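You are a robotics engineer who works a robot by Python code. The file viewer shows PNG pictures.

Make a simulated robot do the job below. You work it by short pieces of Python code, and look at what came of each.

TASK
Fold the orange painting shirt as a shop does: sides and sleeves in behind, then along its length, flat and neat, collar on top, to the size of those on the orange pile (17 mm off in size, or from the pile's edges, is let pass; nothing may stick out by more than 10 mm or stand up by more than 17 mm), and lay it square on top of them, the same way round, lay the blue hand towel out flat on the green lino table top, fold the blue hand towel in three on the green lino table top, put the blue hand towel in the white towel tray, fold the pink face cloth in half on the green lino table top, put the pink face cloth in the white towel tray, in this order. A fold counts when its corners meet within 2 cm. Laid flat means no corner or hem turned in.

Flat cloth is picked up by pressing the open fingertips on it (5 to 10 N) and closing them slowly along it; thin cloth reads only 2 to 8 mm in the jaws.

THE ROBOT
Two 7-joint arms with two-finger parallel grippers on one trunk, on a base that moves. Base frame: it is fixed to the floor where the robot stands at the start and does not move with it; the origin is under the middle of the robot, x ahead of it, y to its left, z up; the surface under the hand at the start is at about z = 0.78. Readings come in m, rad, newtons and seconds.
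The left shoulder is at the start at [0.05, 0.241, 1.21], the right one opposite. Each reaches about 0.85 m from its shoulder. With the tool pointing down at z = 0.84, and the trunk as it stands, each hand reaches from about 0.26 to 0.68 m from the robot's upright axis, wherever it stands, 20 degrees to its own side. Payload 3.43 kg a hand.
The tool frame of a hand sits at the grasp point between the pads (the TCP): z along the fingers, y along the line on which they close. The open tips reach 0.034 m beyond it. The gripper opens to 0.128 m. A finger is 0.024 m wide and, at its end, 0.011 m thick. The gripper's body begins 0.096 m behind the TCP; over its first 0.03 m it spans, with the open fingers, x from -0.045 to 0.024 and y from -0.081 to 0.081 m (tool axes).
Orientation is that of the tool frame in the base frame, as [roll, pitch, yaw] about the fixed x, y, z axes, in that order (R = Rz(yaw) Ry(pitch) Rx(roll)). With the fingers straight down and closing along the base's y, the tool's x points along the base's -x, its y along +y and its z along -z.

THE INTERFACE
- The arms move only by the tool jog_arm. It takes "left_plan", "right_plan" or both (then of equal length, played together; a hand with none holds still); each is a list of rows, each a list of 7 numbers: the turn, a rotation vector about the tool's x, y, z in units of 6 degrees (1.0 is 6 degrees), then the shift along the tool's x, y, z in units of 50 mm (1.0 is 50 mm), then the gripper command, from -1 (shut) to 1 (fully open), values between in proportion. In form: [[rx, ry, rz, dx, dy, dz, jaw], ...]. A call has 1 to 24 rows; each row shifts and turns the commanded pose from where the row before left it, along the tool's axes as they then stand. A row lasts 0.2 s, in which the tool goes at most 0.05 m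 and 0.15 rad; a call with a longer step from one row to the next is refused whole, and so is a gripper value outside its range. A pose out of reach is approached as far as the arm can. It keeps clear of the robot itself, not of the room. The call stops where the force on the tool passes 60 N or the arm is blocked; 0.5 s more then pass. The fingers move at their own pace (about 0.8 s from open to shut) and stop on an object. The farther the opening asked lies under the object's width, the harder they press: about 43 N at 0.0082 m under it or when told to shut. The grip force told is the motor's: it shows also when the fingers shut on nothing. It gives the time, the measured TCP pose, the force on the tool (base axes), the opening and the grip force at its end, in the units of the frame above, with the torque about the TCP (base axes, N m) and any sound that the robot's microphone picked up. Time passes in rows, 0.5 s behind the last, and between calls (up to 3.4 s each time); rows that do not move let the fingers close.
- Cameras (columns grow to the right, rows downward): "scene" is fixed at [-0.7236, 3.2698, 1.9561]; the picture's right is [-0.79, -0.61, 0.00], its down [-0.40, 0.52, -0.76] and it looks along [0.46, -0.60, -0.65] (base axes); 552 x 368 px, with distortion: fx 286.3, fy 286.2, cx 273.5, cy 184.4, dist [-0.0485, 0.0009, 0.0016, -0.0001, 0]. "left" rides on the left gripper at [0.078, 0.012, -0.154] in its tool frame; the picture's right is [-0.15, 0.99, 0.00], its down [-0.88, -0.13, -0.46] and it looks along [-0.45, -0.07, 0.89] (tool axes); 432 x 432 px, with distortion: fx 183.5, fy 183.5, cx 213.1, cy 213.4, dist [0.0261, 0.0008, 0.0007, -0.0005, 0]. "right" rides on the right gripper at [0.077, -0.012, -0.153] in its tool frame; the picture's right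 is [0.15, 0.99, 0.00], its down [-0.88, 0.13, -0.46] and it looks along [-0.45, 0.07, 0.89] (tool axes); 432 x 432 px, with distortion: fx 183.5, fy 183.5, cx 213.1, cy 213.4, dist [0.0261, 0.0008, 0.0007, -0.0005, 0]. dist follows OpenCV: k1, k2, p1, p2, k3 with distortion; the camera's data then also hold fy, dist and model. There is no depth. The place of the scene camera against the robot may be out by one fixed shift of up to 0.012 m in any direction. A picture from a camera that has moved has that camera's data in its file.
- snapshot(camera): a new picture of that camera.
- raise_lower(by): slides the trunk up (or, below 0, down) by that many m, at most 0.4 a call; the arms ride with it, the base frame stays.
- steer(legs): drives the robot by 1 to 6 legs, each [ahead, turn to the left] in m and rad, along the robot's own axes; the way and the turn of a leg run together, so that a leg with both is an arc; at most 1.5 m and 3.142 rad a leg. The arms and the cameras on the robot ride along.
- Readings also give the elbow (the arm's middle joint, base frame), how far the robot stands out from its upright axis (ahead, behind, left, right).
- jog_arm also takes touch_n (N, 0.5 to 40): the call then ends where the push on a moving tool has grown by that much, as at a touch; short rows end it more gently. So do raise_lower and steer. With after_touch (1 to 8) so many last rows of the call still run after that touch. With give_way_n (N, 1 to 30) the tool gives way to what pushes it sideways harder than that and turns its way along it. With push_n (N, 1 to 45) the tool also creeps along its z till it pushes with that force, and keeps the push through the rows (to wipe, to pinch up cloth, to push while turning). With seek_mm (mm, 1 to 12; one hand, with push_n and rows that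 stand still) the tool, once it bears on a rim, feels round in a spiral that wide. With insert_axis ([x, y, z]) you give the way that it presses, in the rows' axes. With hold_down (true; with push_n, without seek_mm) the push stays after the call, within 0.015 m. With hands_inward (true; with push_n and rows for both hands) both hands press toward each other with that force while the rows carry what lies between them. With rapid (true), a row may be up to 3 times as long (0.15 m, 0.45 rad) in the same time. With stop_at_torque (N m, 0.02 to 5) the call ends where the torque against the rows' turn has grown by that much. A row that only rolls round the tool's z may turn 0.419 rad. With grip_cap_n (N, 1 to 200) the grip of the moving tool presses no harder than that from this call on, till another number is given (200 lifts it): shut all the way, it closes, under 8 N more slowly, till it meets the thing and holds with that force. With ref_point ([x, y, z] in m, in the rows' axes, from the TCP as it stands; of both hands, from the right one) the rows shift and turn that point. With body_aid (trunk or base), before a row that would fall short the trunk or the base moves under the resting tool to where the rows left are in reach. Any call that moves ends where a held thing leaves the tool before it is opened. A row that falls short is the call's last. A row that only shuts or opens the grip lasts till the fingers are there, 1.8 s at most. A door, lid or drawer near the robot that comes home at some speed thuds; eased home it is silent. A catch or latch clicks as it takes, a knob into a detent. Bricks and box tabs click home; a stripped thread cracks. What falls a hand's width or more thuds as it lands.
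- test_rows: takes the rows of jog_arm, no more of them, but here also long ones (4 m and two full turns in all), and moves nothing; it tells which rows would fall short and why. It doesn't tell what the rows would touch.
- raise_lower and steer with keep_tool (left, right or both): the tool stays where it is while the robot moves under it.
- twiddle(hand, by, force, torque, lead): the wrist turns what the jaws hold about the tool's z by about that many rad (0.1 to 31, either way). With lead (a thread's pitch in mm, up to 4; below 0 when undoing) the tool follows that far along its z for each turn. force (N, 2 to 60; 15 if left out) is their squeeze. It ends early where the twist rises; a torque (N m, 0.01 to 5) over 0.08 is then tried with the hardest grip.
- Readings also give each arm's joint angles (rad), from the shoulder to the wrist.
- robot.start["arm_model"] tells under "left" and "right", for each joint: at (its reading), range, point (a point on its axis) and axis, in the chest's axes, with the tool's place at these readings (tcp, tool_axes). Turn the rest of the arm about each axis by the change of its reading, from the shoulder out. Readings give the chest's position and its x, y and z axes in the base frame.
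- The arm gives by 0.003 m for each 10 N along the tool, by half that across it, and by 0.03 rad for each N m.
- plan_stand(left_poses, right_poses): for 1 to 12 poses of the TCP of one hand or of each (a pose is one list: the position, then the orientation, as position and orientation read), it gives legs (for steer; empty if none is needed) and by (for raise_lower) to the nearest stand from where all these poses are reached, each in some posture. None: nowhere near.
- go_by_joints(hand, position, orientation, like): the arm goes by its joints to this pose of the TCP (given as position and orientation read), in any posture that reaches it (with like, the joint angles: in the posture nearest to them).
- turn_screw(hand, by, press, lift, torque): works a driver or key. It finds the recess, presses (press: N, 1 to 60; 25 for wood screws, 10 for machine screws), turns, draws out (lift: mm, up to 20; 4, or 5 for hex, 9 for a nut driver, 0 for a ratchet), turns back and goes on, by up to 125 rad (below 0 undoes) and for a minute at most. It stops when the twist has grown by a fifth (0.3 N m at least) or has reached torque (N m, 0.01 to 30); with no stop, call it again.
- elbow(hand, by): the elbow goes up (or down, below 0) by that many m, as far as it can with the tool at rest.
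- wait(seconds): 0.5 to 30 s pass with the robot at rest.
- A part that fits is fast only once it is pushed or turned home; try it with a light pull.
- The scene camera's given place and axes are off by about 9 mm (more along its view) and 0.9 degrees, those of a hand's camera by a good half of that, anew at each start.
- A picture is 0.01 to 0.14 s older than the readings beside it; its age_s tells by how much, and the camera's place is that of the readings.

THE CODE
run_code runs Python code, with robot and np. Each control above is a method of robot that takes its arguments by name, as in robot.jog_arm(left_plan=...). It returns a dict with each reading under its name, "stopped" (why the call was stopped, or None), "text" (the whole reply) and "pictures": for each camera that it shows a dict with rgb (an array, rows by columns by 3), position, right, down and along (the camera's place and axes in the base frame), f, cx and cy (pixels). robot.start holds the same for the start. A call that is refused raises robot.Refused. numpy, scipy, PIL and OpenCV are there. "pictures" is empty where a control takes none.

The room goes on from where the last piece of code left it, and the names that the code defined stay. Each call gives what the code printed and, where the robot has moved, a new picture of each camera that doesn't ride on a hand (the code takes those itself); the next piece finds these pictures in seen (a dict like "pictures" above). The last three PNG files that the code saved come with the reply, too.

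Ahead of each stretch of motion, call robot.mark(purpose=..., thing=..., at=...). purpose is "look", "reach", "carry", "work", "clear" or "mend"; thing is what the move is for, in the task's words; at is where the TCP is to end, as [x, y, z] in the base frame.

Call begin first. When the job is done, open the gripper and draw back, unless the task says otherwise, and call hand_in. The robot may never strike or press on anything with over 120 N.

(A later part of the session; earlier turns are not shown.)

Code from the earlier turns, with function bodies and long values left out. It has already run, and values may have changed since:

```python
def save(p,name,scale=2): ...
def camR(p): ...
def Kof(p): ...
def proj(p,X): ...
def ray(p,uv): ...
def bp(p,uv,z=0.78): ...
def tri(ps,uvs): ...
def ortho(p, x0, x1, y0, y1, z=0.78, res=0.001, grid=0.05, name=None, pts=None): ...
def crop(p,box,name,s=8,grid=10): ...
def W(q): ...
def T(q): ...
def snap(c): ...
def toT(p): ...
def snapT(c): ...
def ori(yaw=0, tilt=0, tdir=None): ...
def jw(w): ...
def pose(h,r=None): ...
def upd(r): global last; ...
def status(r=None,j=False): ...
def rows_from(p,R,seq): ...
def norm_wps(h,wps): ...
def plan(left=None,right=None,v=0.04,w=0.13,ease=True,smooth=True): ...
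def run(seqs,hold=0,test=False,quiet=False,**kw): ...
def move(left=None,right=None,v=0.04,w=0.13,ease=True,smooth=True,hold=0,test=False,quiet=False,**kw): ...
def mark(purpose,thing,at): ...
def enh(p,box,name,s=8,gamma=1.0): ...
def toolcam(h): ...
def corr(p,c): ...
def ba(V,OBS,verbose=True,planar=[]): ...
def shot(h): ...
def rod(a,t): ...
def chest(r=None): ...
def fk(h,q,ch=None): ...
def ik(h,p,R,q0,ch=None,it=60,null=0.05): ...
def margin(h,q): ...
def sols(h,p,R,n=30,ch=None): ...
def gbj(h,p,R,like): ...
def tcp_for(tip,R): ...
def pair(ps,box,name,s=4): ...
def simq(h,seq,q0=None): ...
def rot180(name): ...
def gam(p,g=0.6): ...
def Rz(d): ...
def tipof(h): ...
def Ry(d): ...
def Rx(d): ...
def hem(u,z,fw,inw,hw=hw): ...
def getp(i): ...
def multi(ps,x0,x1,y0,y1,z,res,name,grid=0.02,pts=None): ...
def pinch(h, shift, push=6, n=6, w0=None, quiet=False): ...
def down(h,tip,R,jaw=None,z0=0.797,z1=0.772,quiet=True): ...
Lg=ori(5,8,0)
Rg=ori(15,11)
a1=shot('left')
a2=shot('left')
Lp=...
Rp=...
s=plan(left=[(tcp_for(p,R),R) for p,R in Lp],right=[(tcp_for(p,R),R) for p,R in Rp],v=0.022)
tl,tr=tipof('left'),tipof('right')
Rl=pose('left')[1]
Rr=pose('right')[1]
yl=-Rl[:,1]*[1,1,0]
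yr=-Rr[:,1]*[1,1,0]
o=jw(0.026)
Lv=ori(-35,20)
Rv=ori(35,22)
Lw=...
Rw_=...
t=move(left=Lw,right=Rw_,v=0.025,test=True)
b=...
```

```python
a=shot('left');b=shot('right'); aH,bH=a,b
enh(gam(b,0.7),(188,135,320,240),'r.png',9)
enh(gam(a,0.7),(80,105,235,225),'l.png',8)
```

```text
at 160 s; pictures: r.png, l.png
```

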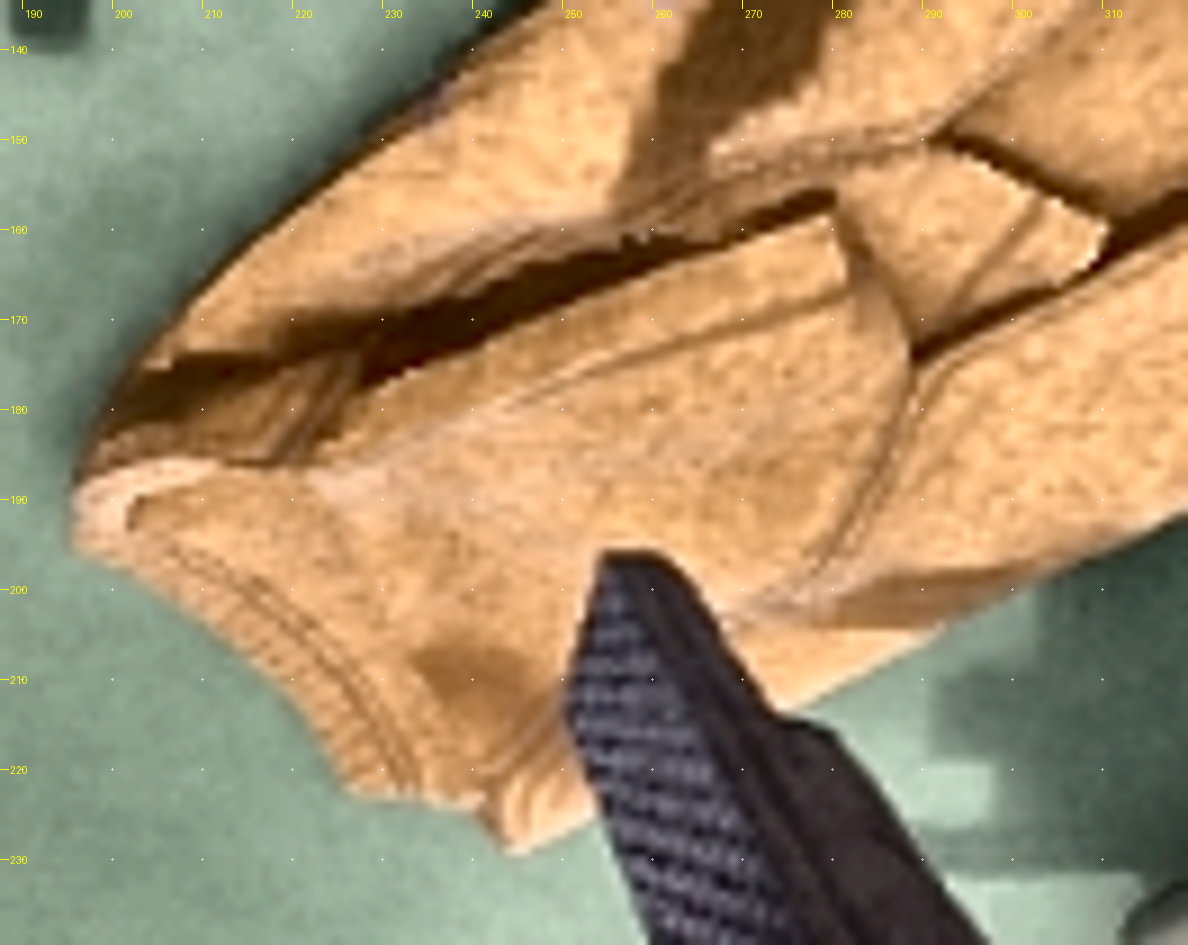

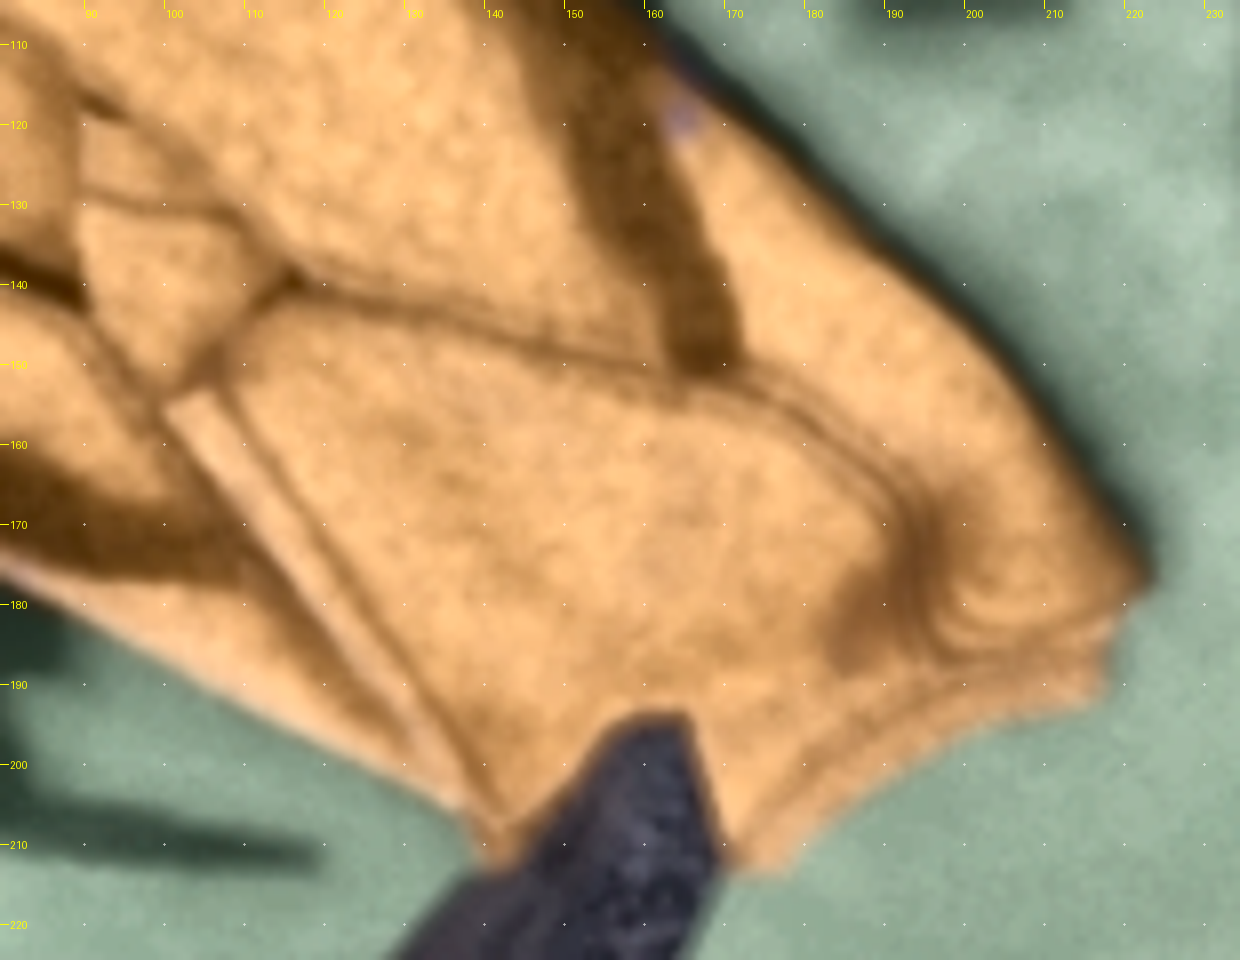

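```python
for n,ua,ub in [('Lneck',(217,192),(226,222.5)),('Rneck',(177,213),(195.5,195)),('Lcorner',(223.5,177),(244.5,229)),('Lsl underarm',(100.5,155.5),(280,158)),('L armpit',(116,140),(288.5,175)),('Rsl corner',(90,117),(310,161)),('Lsl tip',(142,213),(221,185)),('Lsh seam',(195,184),(241,222))]:
    print(n,tri([a,b],[ua,ub]))
print(tri([aH,bH],[(139,211),(218,185.5)]))
```

```text
Lneck (array([0.81863996, 0.34359742, 0.78716852]), [0.21884977372072734, 0.16475777691985702])
Rneck (array([0.80655879, 0.24229891, 0.78144033]), [0.5504919495931355, 0.55938548748101])
Lcorner (array([0.79393547, 0.37880713, 0.79862769]), [0.1826508779272551, 0.12100523756769707])
Lsl underarm (array([0.64072211, 0.27528608, 0.79618482]), [0.10749044575152421, 0.08916573822451036])
L armpit (array([0.64618483, 0.31248002, 0.79652431]), [1.5069915999653103, 1.1413599867944861])
Rsl corner (array([0.61084707, 0.31495281, 0.79190555]), [1.66167889367549, 1.1851578640167142])
Lsl tip (array([0.73285604, 0.23762772, 0.82036448]), [2.2491710566010066, 2.3694829682229144])
Lsh seam (array([0.76865018, 0.34016356, 0.81078666]), [2.728315156402632, 2.1274942125653213])
(array([0.73204582, 0.2346598 , 0.81946625]), [0.5964359438434919, 0.6161087249817333])
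at 160 s; pictures: none, as the robot has not moved
```

```python
Lg=ori(-55,24); Rg=ori(55,25)
cl=np.array([0.785,0.3745]); cr=np.array([0.7765,0.2255]); o=jw(0.047)
s=plan(left=[(tcp_for([cl[0]-0.005,cl[1]+0.008,0.84],Lg),Lg,o),(tcp_for([*cl,0.802],Lg),Lg)],right=[(tcp_for([cr[0]-0.016,cr[1]-0.02,0.84],Rg),Rg,o),(tcp_for([*cr,0.802],Rg),Rg)],v=0.018)
for h in s: print(simq(h,s[h]))
t=run(s,test=True)
t2=move(left=[(tcp_for([*cl,0.785],Lg),Lg)],right=[(tcp_for([*cr,0.785],Rg),Rg)],test=True)
if 'short' not in t['text'] and 'short' not in t2['text']:
    mark('reach','orange painting shirt',tcp_for([*cr,0.788],Rg))
    run(s)
    a=shot('left');b=shot('right')
    enh(gam(a,0.7),(110,100,290,260),'l.png',6); enh(gam(b,0.7),(150,100,330,260),'r.png',6)
    multi([gam(a,0.7),b],0.60,0.86,0.17,0.43,0.79,0.0004,'s.png')
```

```text
(array([ 1.22,  0.16, -1.31,  0.56,  1.48, -1.05, -0.68]), np.float64(0.0), np.float64(0.53), array([0.44, 0.55, 1.11]))
(array([ 1.23,  0.22, -1.43,  0.74,  1.5 , -0.98, -0.49]), np.float64(0.0), np.float64(0.62), array([ 0.45, -0.01,  1.11]))
TEST 9 every row is in reach
TEST 5 every row is in reach
left p [0.7767 0.3865 0.8331] z [ 0.23 -0.33 -0.92] y [ 0.82  0.57 -0.  ] F [0.  0.6 2.2] w 0.0471 f 0.0 
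right p [0.7679 0.2133 0.8329] z [ 0.24  0.35 -0.91] y [-0.82  0.57 -0.  ] F [-0.5  0.4  0.8] w 0.0469 f 0.2 
t 162.6 stopped None chest [0.105 0.276 1.21 ]
  | left joints allow a turn about the tool's z of: [2.269, -3.665] | right joints allow a turn about the tool's z of: [3.491, -2.443]
at 163 s; pictures: scene, l.png, r.png, s.png
```

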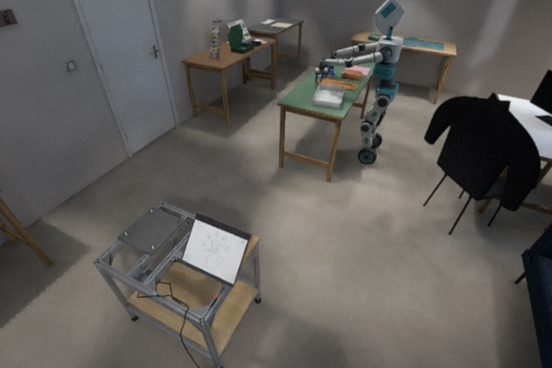

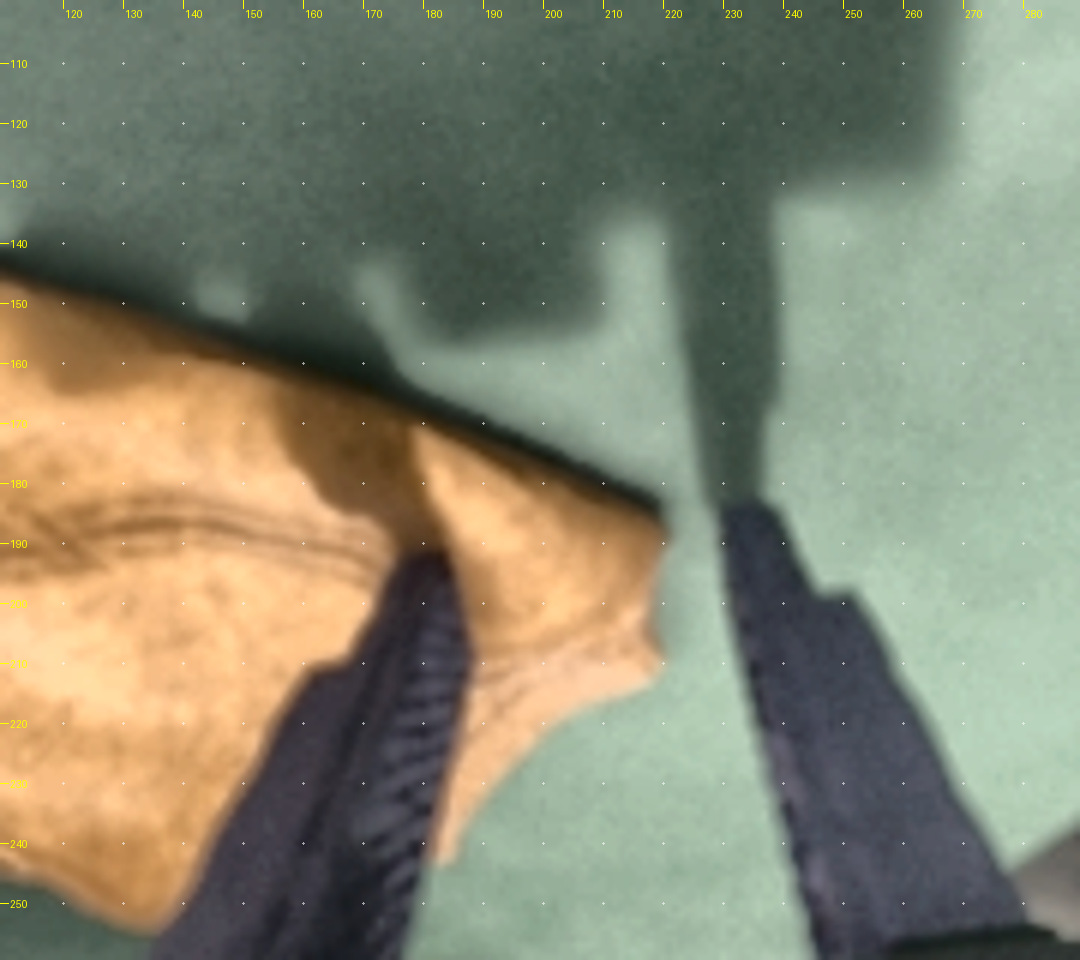

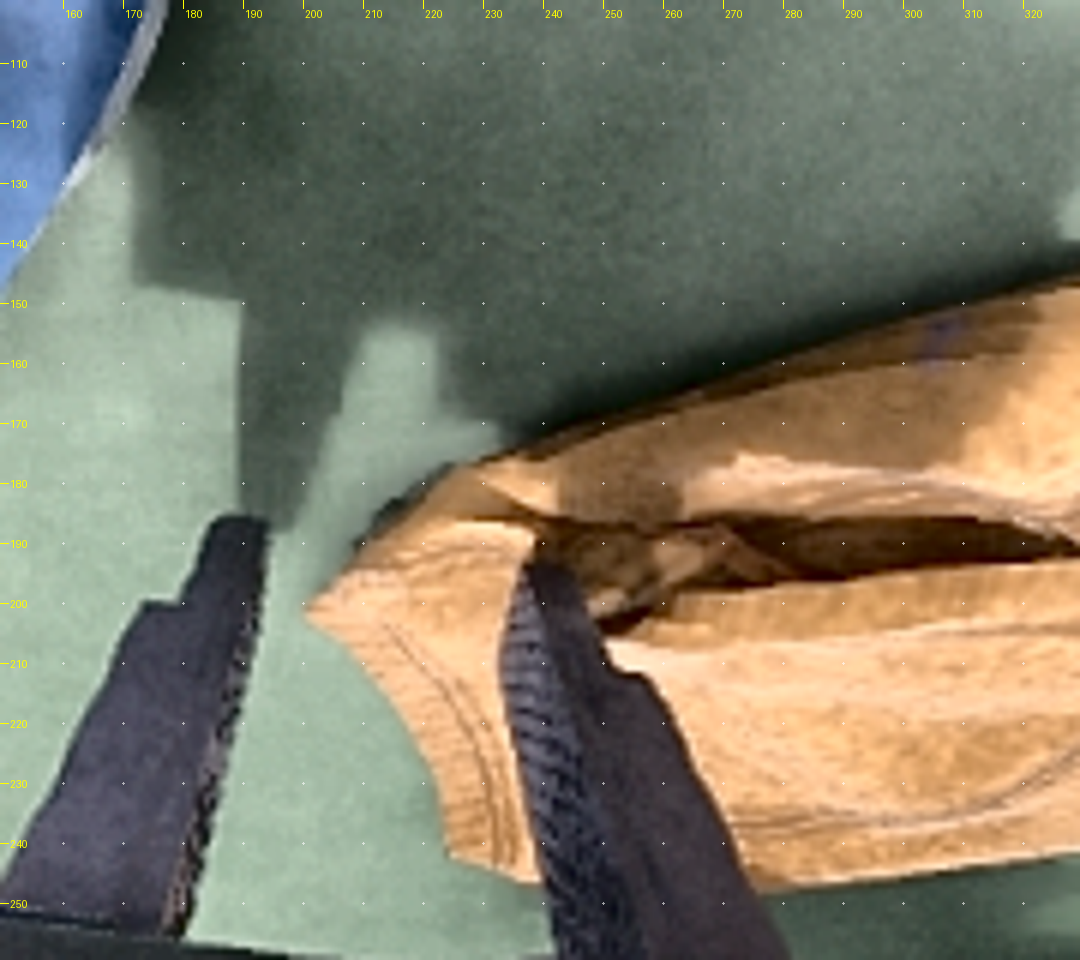

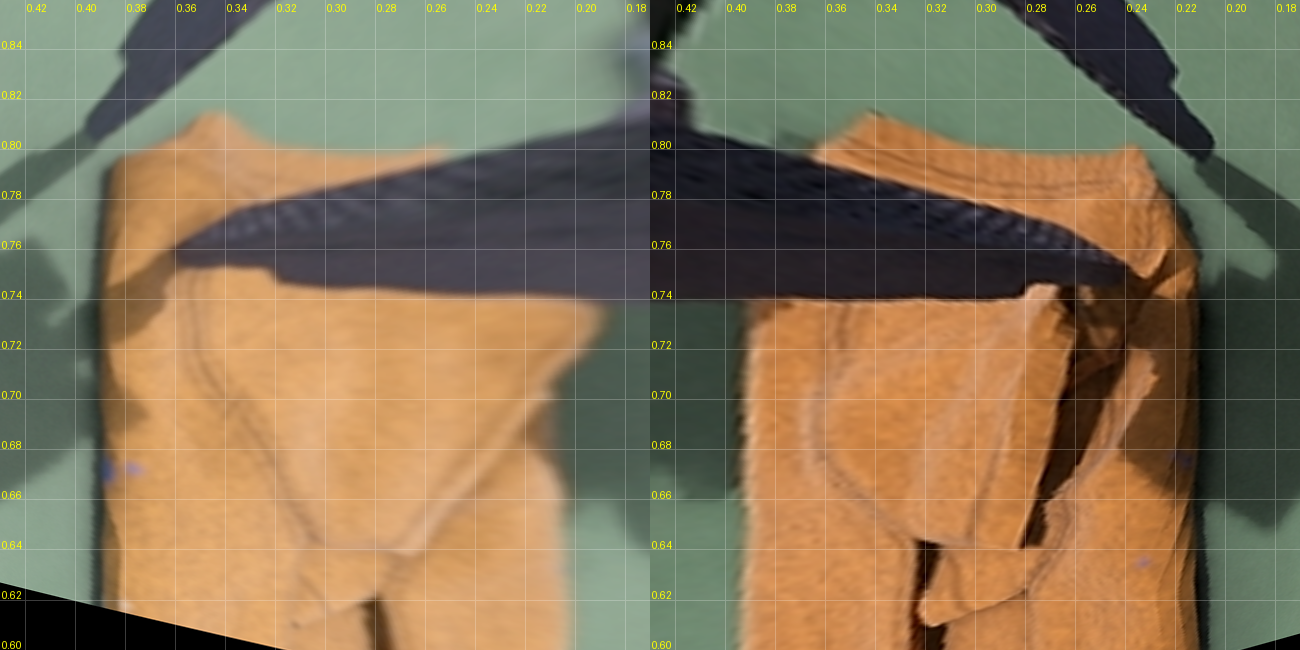

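```python
Rg2=ori(55,27)
cr2=cr+[0.02,0.011]
t=move(right=[(tcp_for([*cr2,0.80],Rg2),Rg2,jw(0.077)),(tcp_for([*cr2,0.785],Rg2),Rg2)],test=True)
if 'short' not in t['text']:
    mark('work','orange painting shirt',tcp_for([*cr2,0.79],Rg2))
    down('right',cr2,Rg2,jaw=jw(0.077),z0=0.80)
    down('left',cl,Lg,z0=0.80)
    b1=shot('right')
    move(left=[(tcp_for([cl[0]-0.01,cl[1]+0.01,0.835],Lg),Lg)],right=[(tcp_for([cr2[0]-0.012,cr2[1]-0.012,0.845],Rg2),Rg2)],v=0.02,hold=2)
    a=shot('left');b=shot('right')
    enh(gam(a,0.7),(110,100,290,260),'l.png',6); pair([gam(b1,0.7),gam(b,0.7)],(170,120,330,260),'r.png',5)
    multi([gam(a,0.7),b],0.60,0.86,0.17,0.43,0.79,0.0004,'s.png')
```

```text
TEST 1 every row is in reach
right touch at [0.7972 0.2374 0.788 ] True
left touch at [0.7847 0.3746 0.789 ] True
left p [0.7671 0.3965 0.8645] z [ 0.24 -0.33 -0.91] y [0.82 0.58 0.  ] F [-0.   2.3 -0.6] w 0.0471 f 0.1 
right p [0.7758 0.2114 0.8749] z [ 0.26  0.37 -0.89] y [-0.82  0.58 -0.  ] F [ 2.5  0.1 -1.7] w 0.077 f 0.1 
t 169.6 stopped None chest [0.105 0.276 1.21 ]
  | left joints allow a turn about the tool's z of: [2.443, -3.491] | right joints allow a turn about the tool's z of: [3.491, -2.443]
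at 170 s; pictures: scene, l.png, r.png, s.png
```

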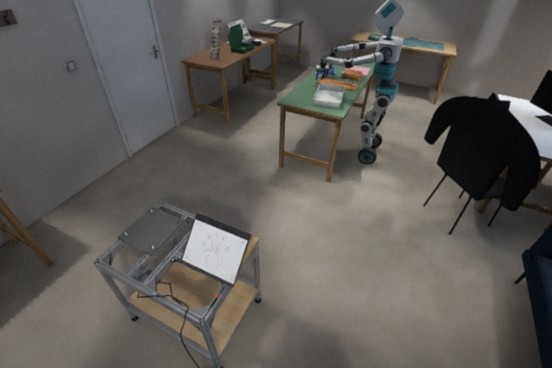

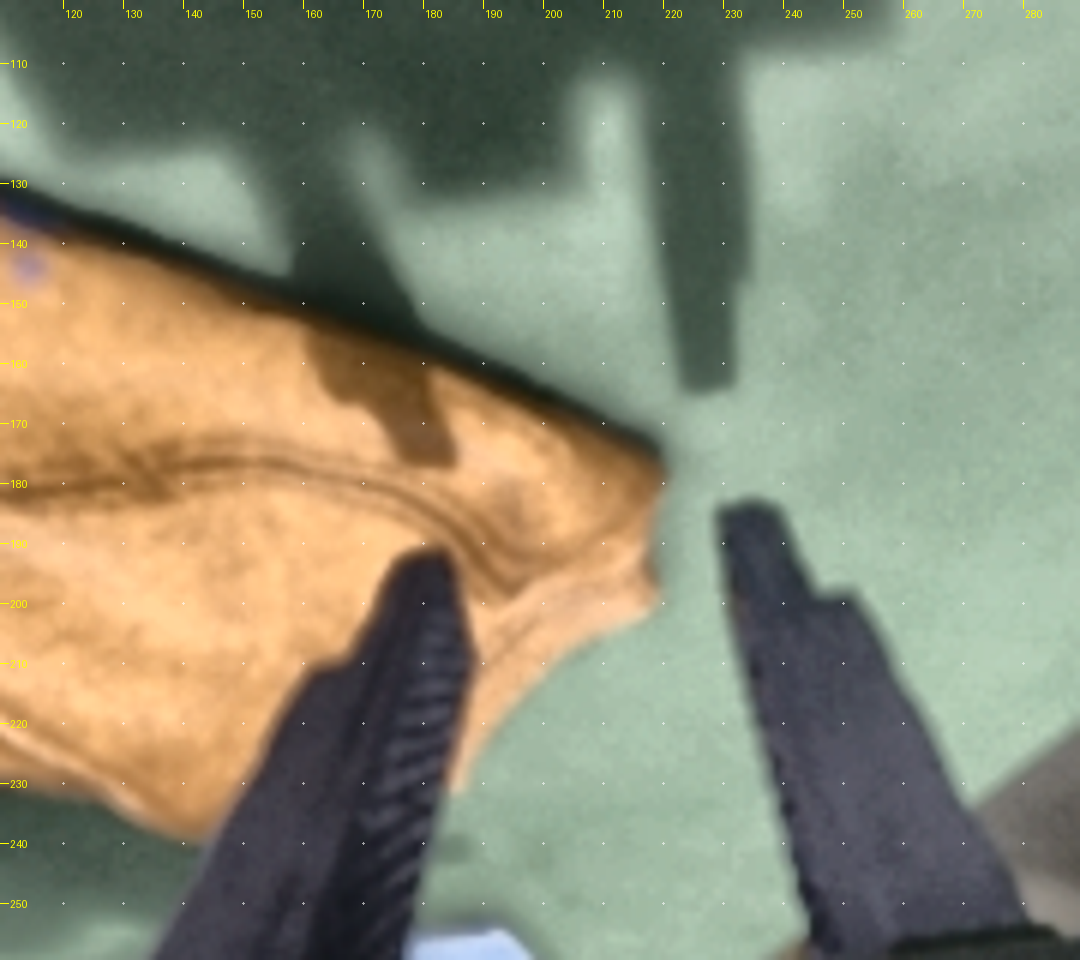

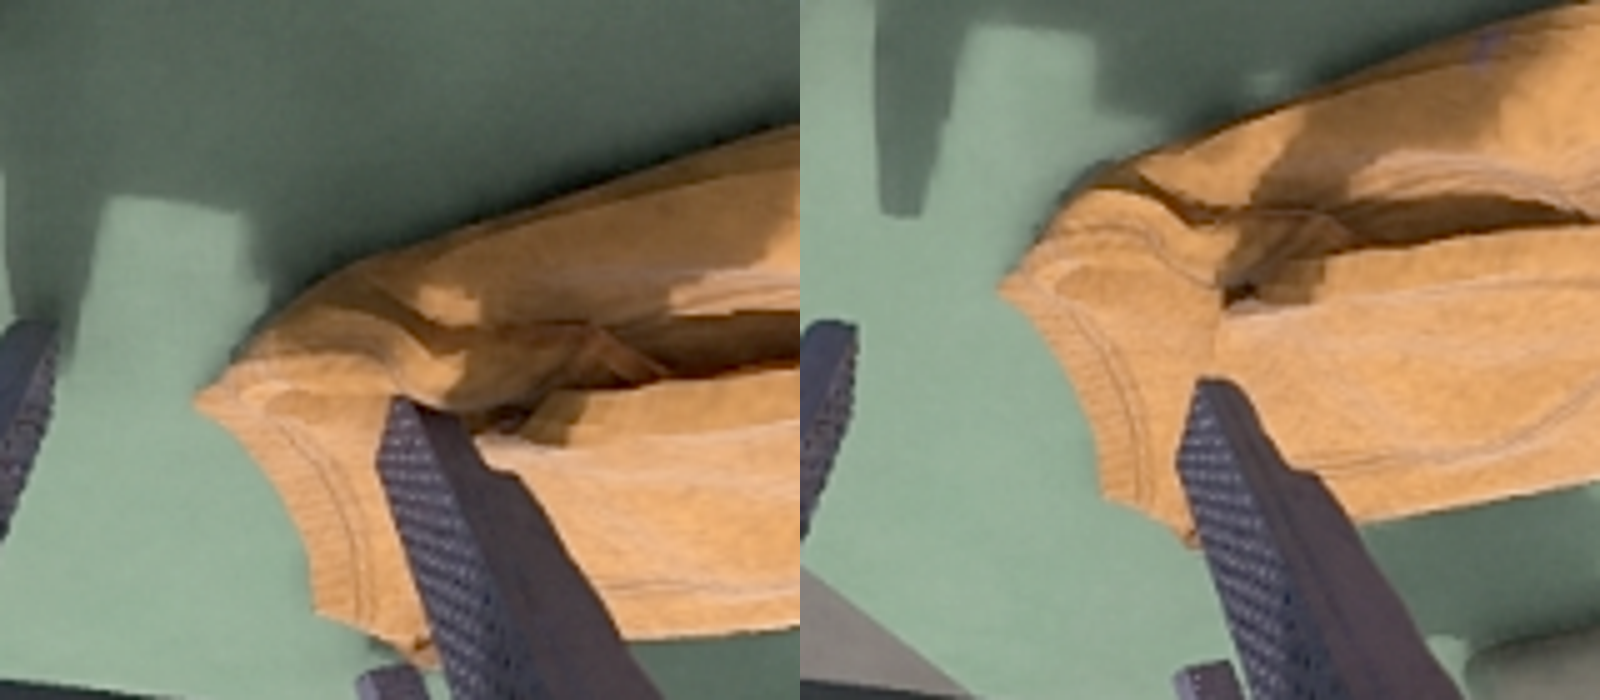

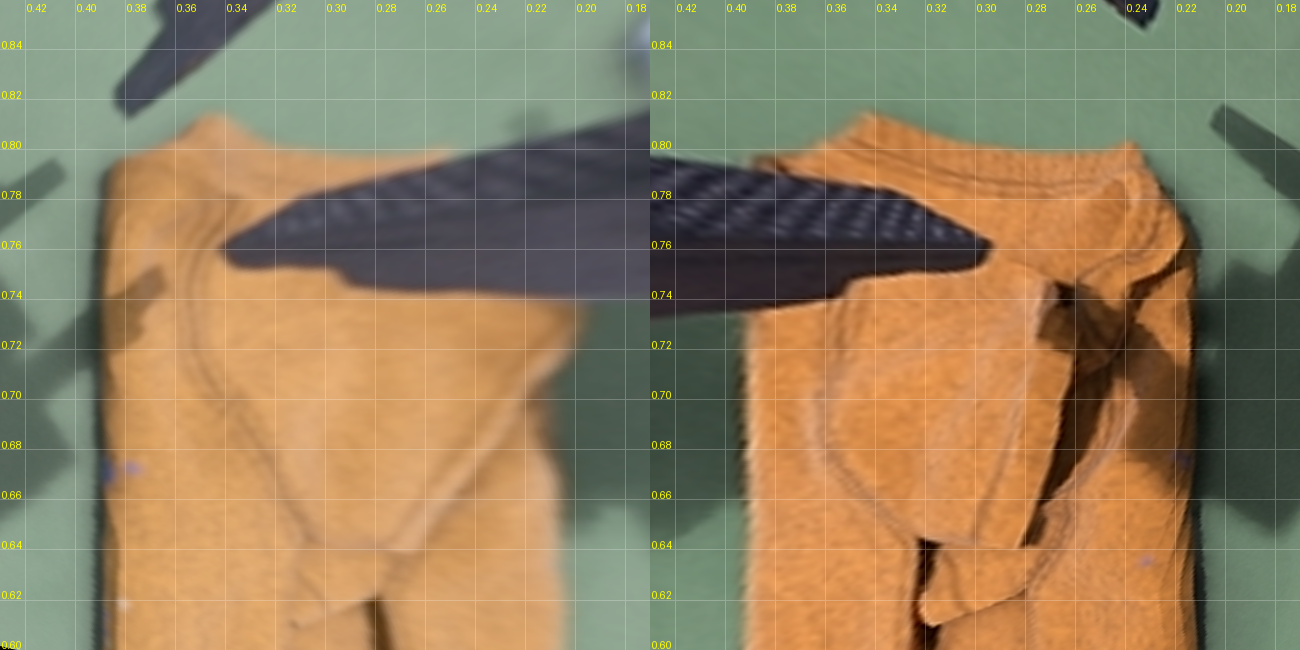

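```python
ortho(gam(b,0.7),0.66,0.83,0.19,0.33,z=0.795,res=0.0002,grid=0.01,name='s.png')
enh(gam(b,0.7),(200,125,320,215),'r.png',10)
print(b['position'],a['position'])
```

```text
[0.70355832 0.08540195 0.98176703] [0.70151896 0.51135138 0.97238625]
at 170 s; pictures: s.png, r.png
```

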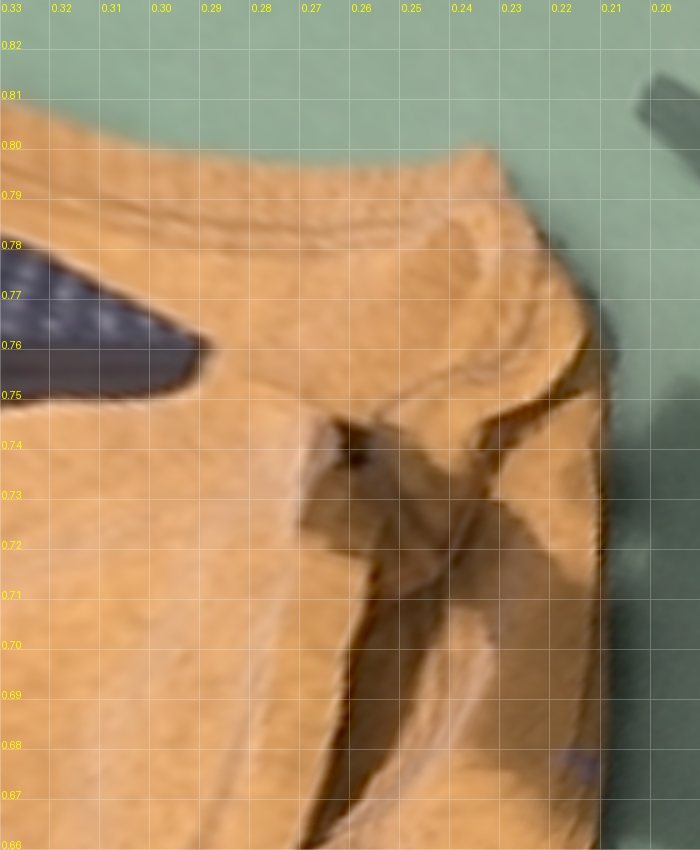

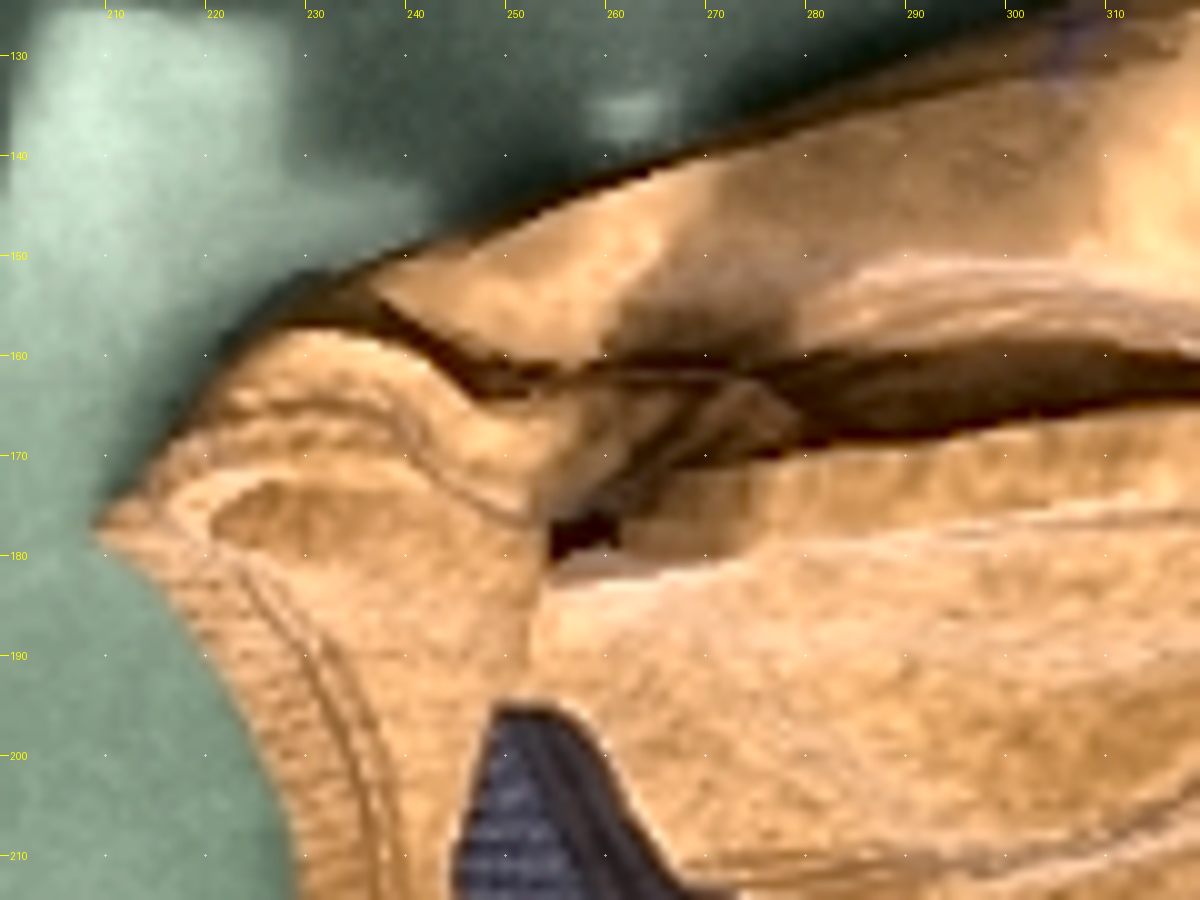

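```python
Rg=ori(55,22); yv=Rg[:,1]; wv=0.075
def inner(pt,z): return tcp_for(np.array([pt[0],pt[1],z])-(wv/2+0.0055)*yv,Rg)
mark('work','orange painting shirt',inner((0.742,0.24),0.79))
move(right=[(inner((0.715,0.240),0.835),Rg,jw(wv)),(inner((0.712,0.244),0.803),Rg),(inner((0.728,0.243),0.796),Rg),(inner((0.742,0.241),0.794),Rg)],v=0.015,quiet=True)
r=move(right=[(inner((0.744,0.241),0.78),Rg)],v=0.003,ease=False,touch_n=6,quiet=True); print(tipof('right'))
b1=shot('right')
move(right=[(tcp_for([0.772,0.215,0.84],ori(55,25)),ori(55,25),jw(0.06))],v=0.02,hold=1)
a=shot('left');b=shot('right')
pair([gam(b1,0.7),gam(b,0.7)],(170,120,330,260),'r.png',5)
multi([gam(a,0.7),b],0.60,0.86,0.17,0.43,0.79,0.0004,'s.png')
```

```text
[0.77791572 0.21738681 0.78937614]
left p [0.7668 0.3963 0.8646] z [ 0.24 -0.33 -0.91] y [0.82 0.58 0.  ] F [0.1 1.2 0.1] w 0.0471 f 0.2 
right p [0.7638 0.2026 0.8702] z [ 0.25  0.35 -0.91] y [-0.82  0.58 -0.  ] F [ 1.5 -0.3  0.1] w 0.0599 f 0.1 
t 174.5 stopped None chest [0.105 0.276 1.211]
  | right joints allow a turn about the tool's z of: [3.316, -2.443]
at 175 s; pictures: scene, r.png, s.png
```

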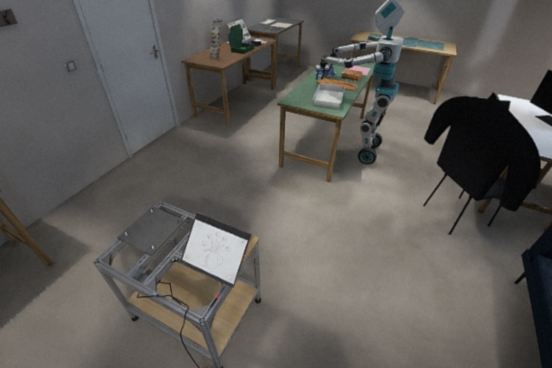

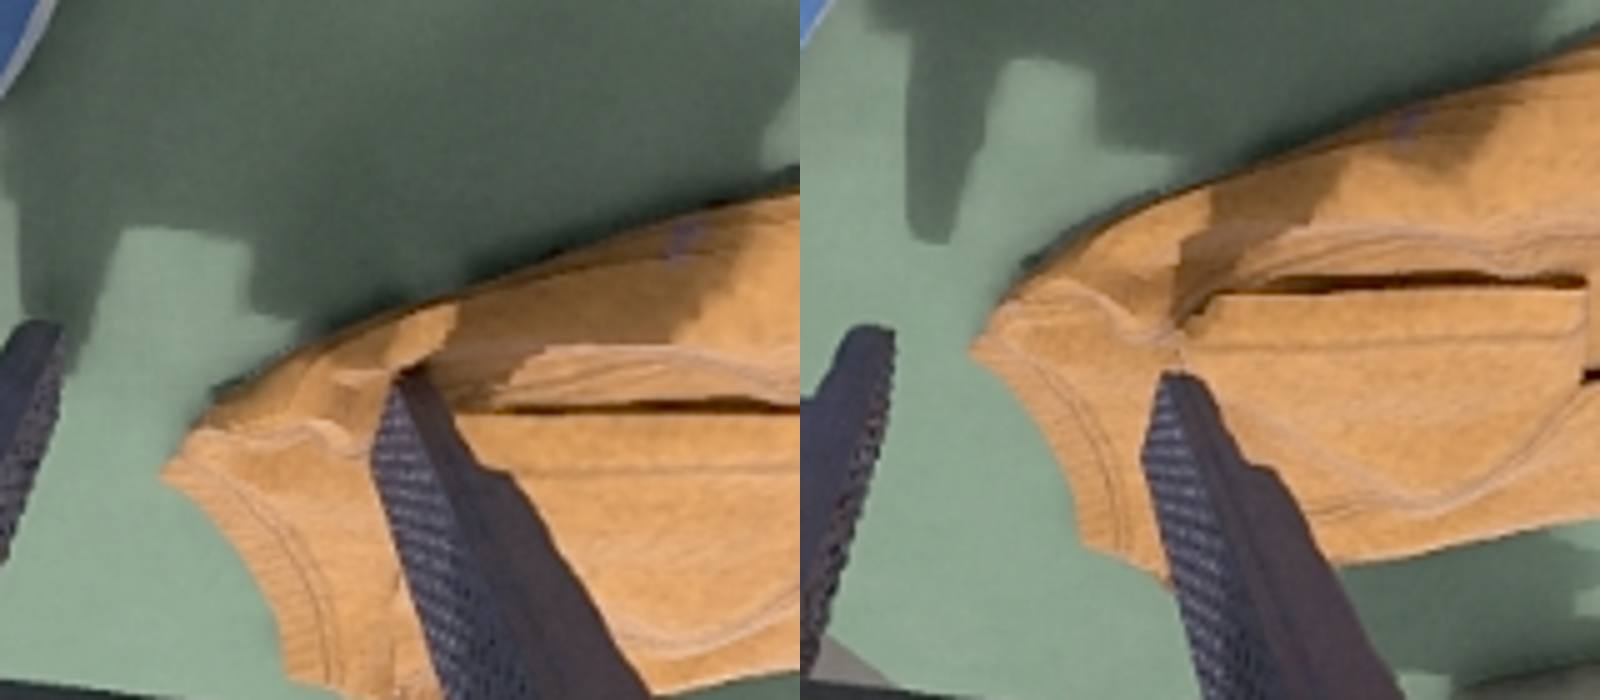

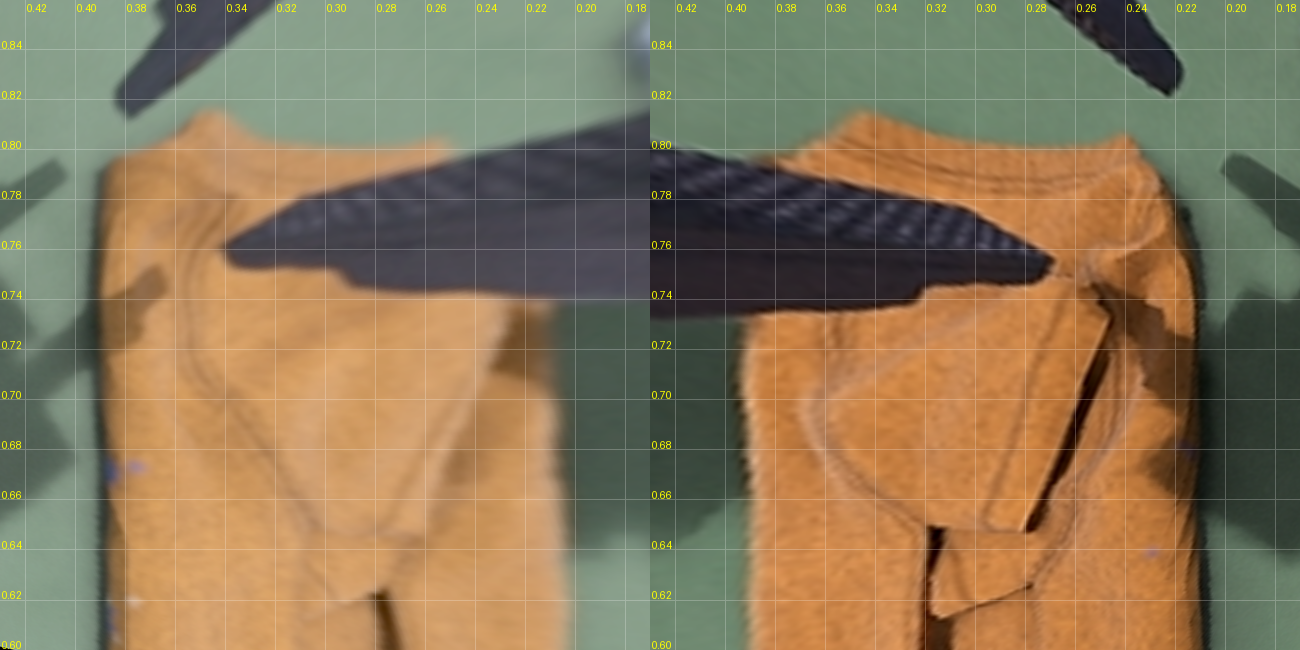

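```python
Lg=ori(-55,24); Rg=ori(55,25); o=jw(0.047)
cl=np.array([0.783,0.378]); cr=np.array([0.776,0.2265])
mark('reach','orange painting shirt',tcp_for([*cr,0.788],Rg))
move(left=[(tcp_for([*cl,0.802],Lg),Lg,o)],right=[(tcp_for([*cr,0.802],Rg),Rg,o)],v=0.018,quiet=True)
for h,c,Rr,sg in [('right',cr,Rg,1),('left',cl,Lg,-1)]:
    move(**{h:[(tcp_for([*c,0.776],Rr),Rr)]},v=0.003,ease=False,touch_n=5,quiet=True); print(h,tipof(h))
    pinch(h,sg*0.016*Rr[:,1],push=6,quiet=(h=='right'))
print(tipof('left'),tipof('right'))
a=shot('left');b=shot('right')
pair([gam(a,0.7),gam(b,0.7)],(130,120,310,260),'r.png',4)
```

```text
right [0.77593753 0.22658101 0.79028096]
left [0.78315851 0.37744913 0.78891072]
left p [0.7632 0.3799 0.8195] z [ 0.24 -0.33 -0.91] y [0.82 0.57 0.  ] F [ 0.7 -0.5  8. ] w 0.0034 f 36.7 
right p [0.7579 0.2259 0.8212] z [ 0.25  0.35 -0.9 ] y [-0.82  0.57 -0.01] F [-0.4  3.   0.1] w 0.0032 f 31.2 
t 184.2 stopped None chest [0.104 0.276 1.211]
  | left joints allow a turn about the tool's z of: [2.269, -3.665]
[0.77120404 0.36850311 0.78848281] [0.76630867 0.2377577  0.79046814]
at 184 s; pictures: scene, r.png
```

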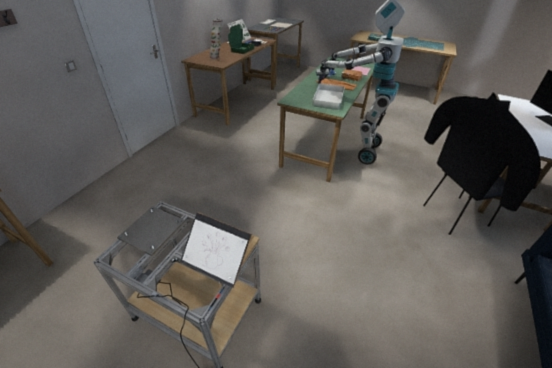

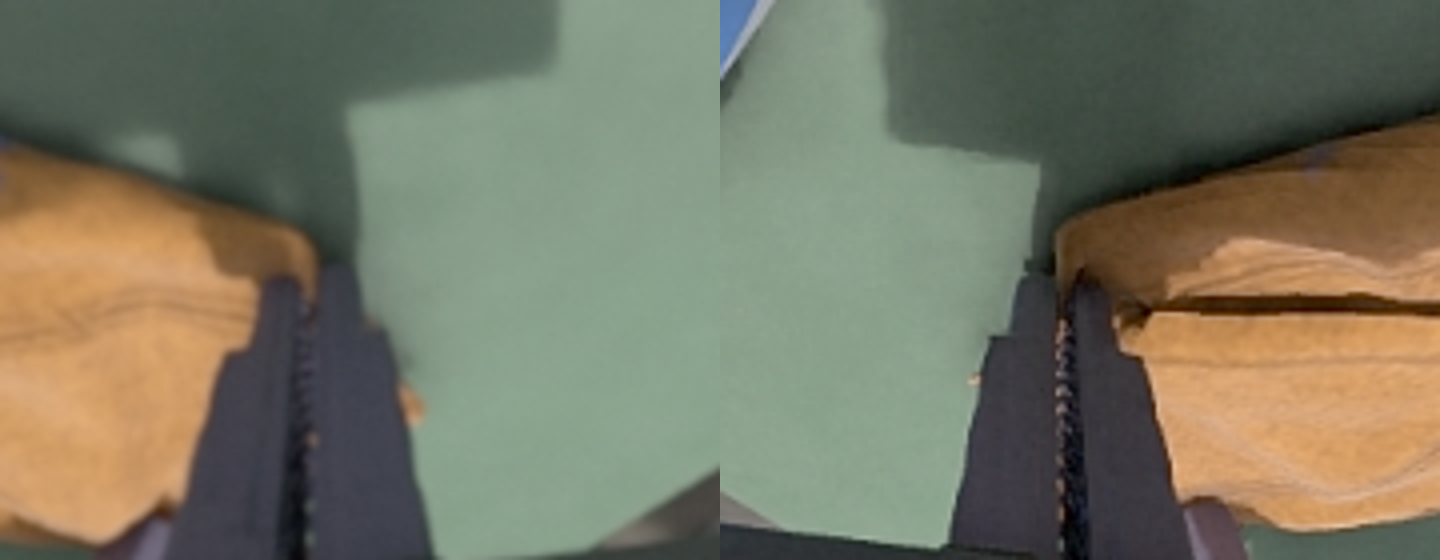

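```python
vl,vr=0.3685,0.2378
def sh(u,z,yaw,tilt,td,dv=0):
    Rr=ori(yaw,tilt,td); Rl=ori(-yaw,tilt,-td)
    return (tcp_for([u,vl+dv,z],Rl),Rl),(tcp_for([u-0.001,vr+dv,z],Rr),Rr)
ws=[sh(0.745,0.84,60,27,50),sh(0.68,0.91,72,25,50),sh(0.585,0.94,88,22,65),sh(0.50,0.92,102,22,80),sh(0.44,0.868,110,22,90)]
wend=sh(0.408,0.807,115,22,90)
s=plan(left=[w[0] for w in ws+[wend]],right=[w[1] for w in ws+[wend]],v=0.022)
for h in s: print(simq(h,s[h]))
t=run(s,test=True)
if 'short' not in t['text']:
    mark('work','orange painting shirt',wend[0][0])
    move(left=[w[0] for w in ws],right=[w[1] for w in ws],v=0.022)
    a=shot('left');b=shot('right')
    save(gam(a,0.7),'l.png');save(gam(b,0.7),'r.png')
    multi([gam(a,0.7),gam(b,0.7)],0.33,0.68,0.17,0.45,0.785,0.0004,'s.png')
```

```text
(array([ 1.01,  0.91, -1.55,  2.23,  1.14, -1.09, -0.71]), np.float64(0.0), np.float64(0.28), array([0.32, 0.75, 1.1 ]))
(array([ 1.07,  0.76, -1.63,  2.22,  1.07, -1.09, -0.5 ]), np.float64(0.0), np.float64(0.29), array([ 0.37, -0.16,  1.1 ]))
TEST 23 every row is in reach
left p [0.4389 0.381  0.8971] z [-0.01 -0.38 -0.93] y [ 0.94 -0.32  0.12] F [-0.2 -0.2  2.6] w 0.0032 f 35.6 
right p [0.4384 0.2253 0.8982] z [-0.    0.37 -0.93] y [-0.94 -0.31 -0.13] F [ 1.8  0.8 -0.8] w 0.0031 f 31.2 
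t 188.7 stopped None chest [0.105 0.276 1.212]
  | left joints allow a turn about the tool's z of: [2.269, -3.665] | right joints allow a turn about the tool's z of: [3.491, -2.618]
at 189 s; pictures: scene, l.png, r.png, s.png
```

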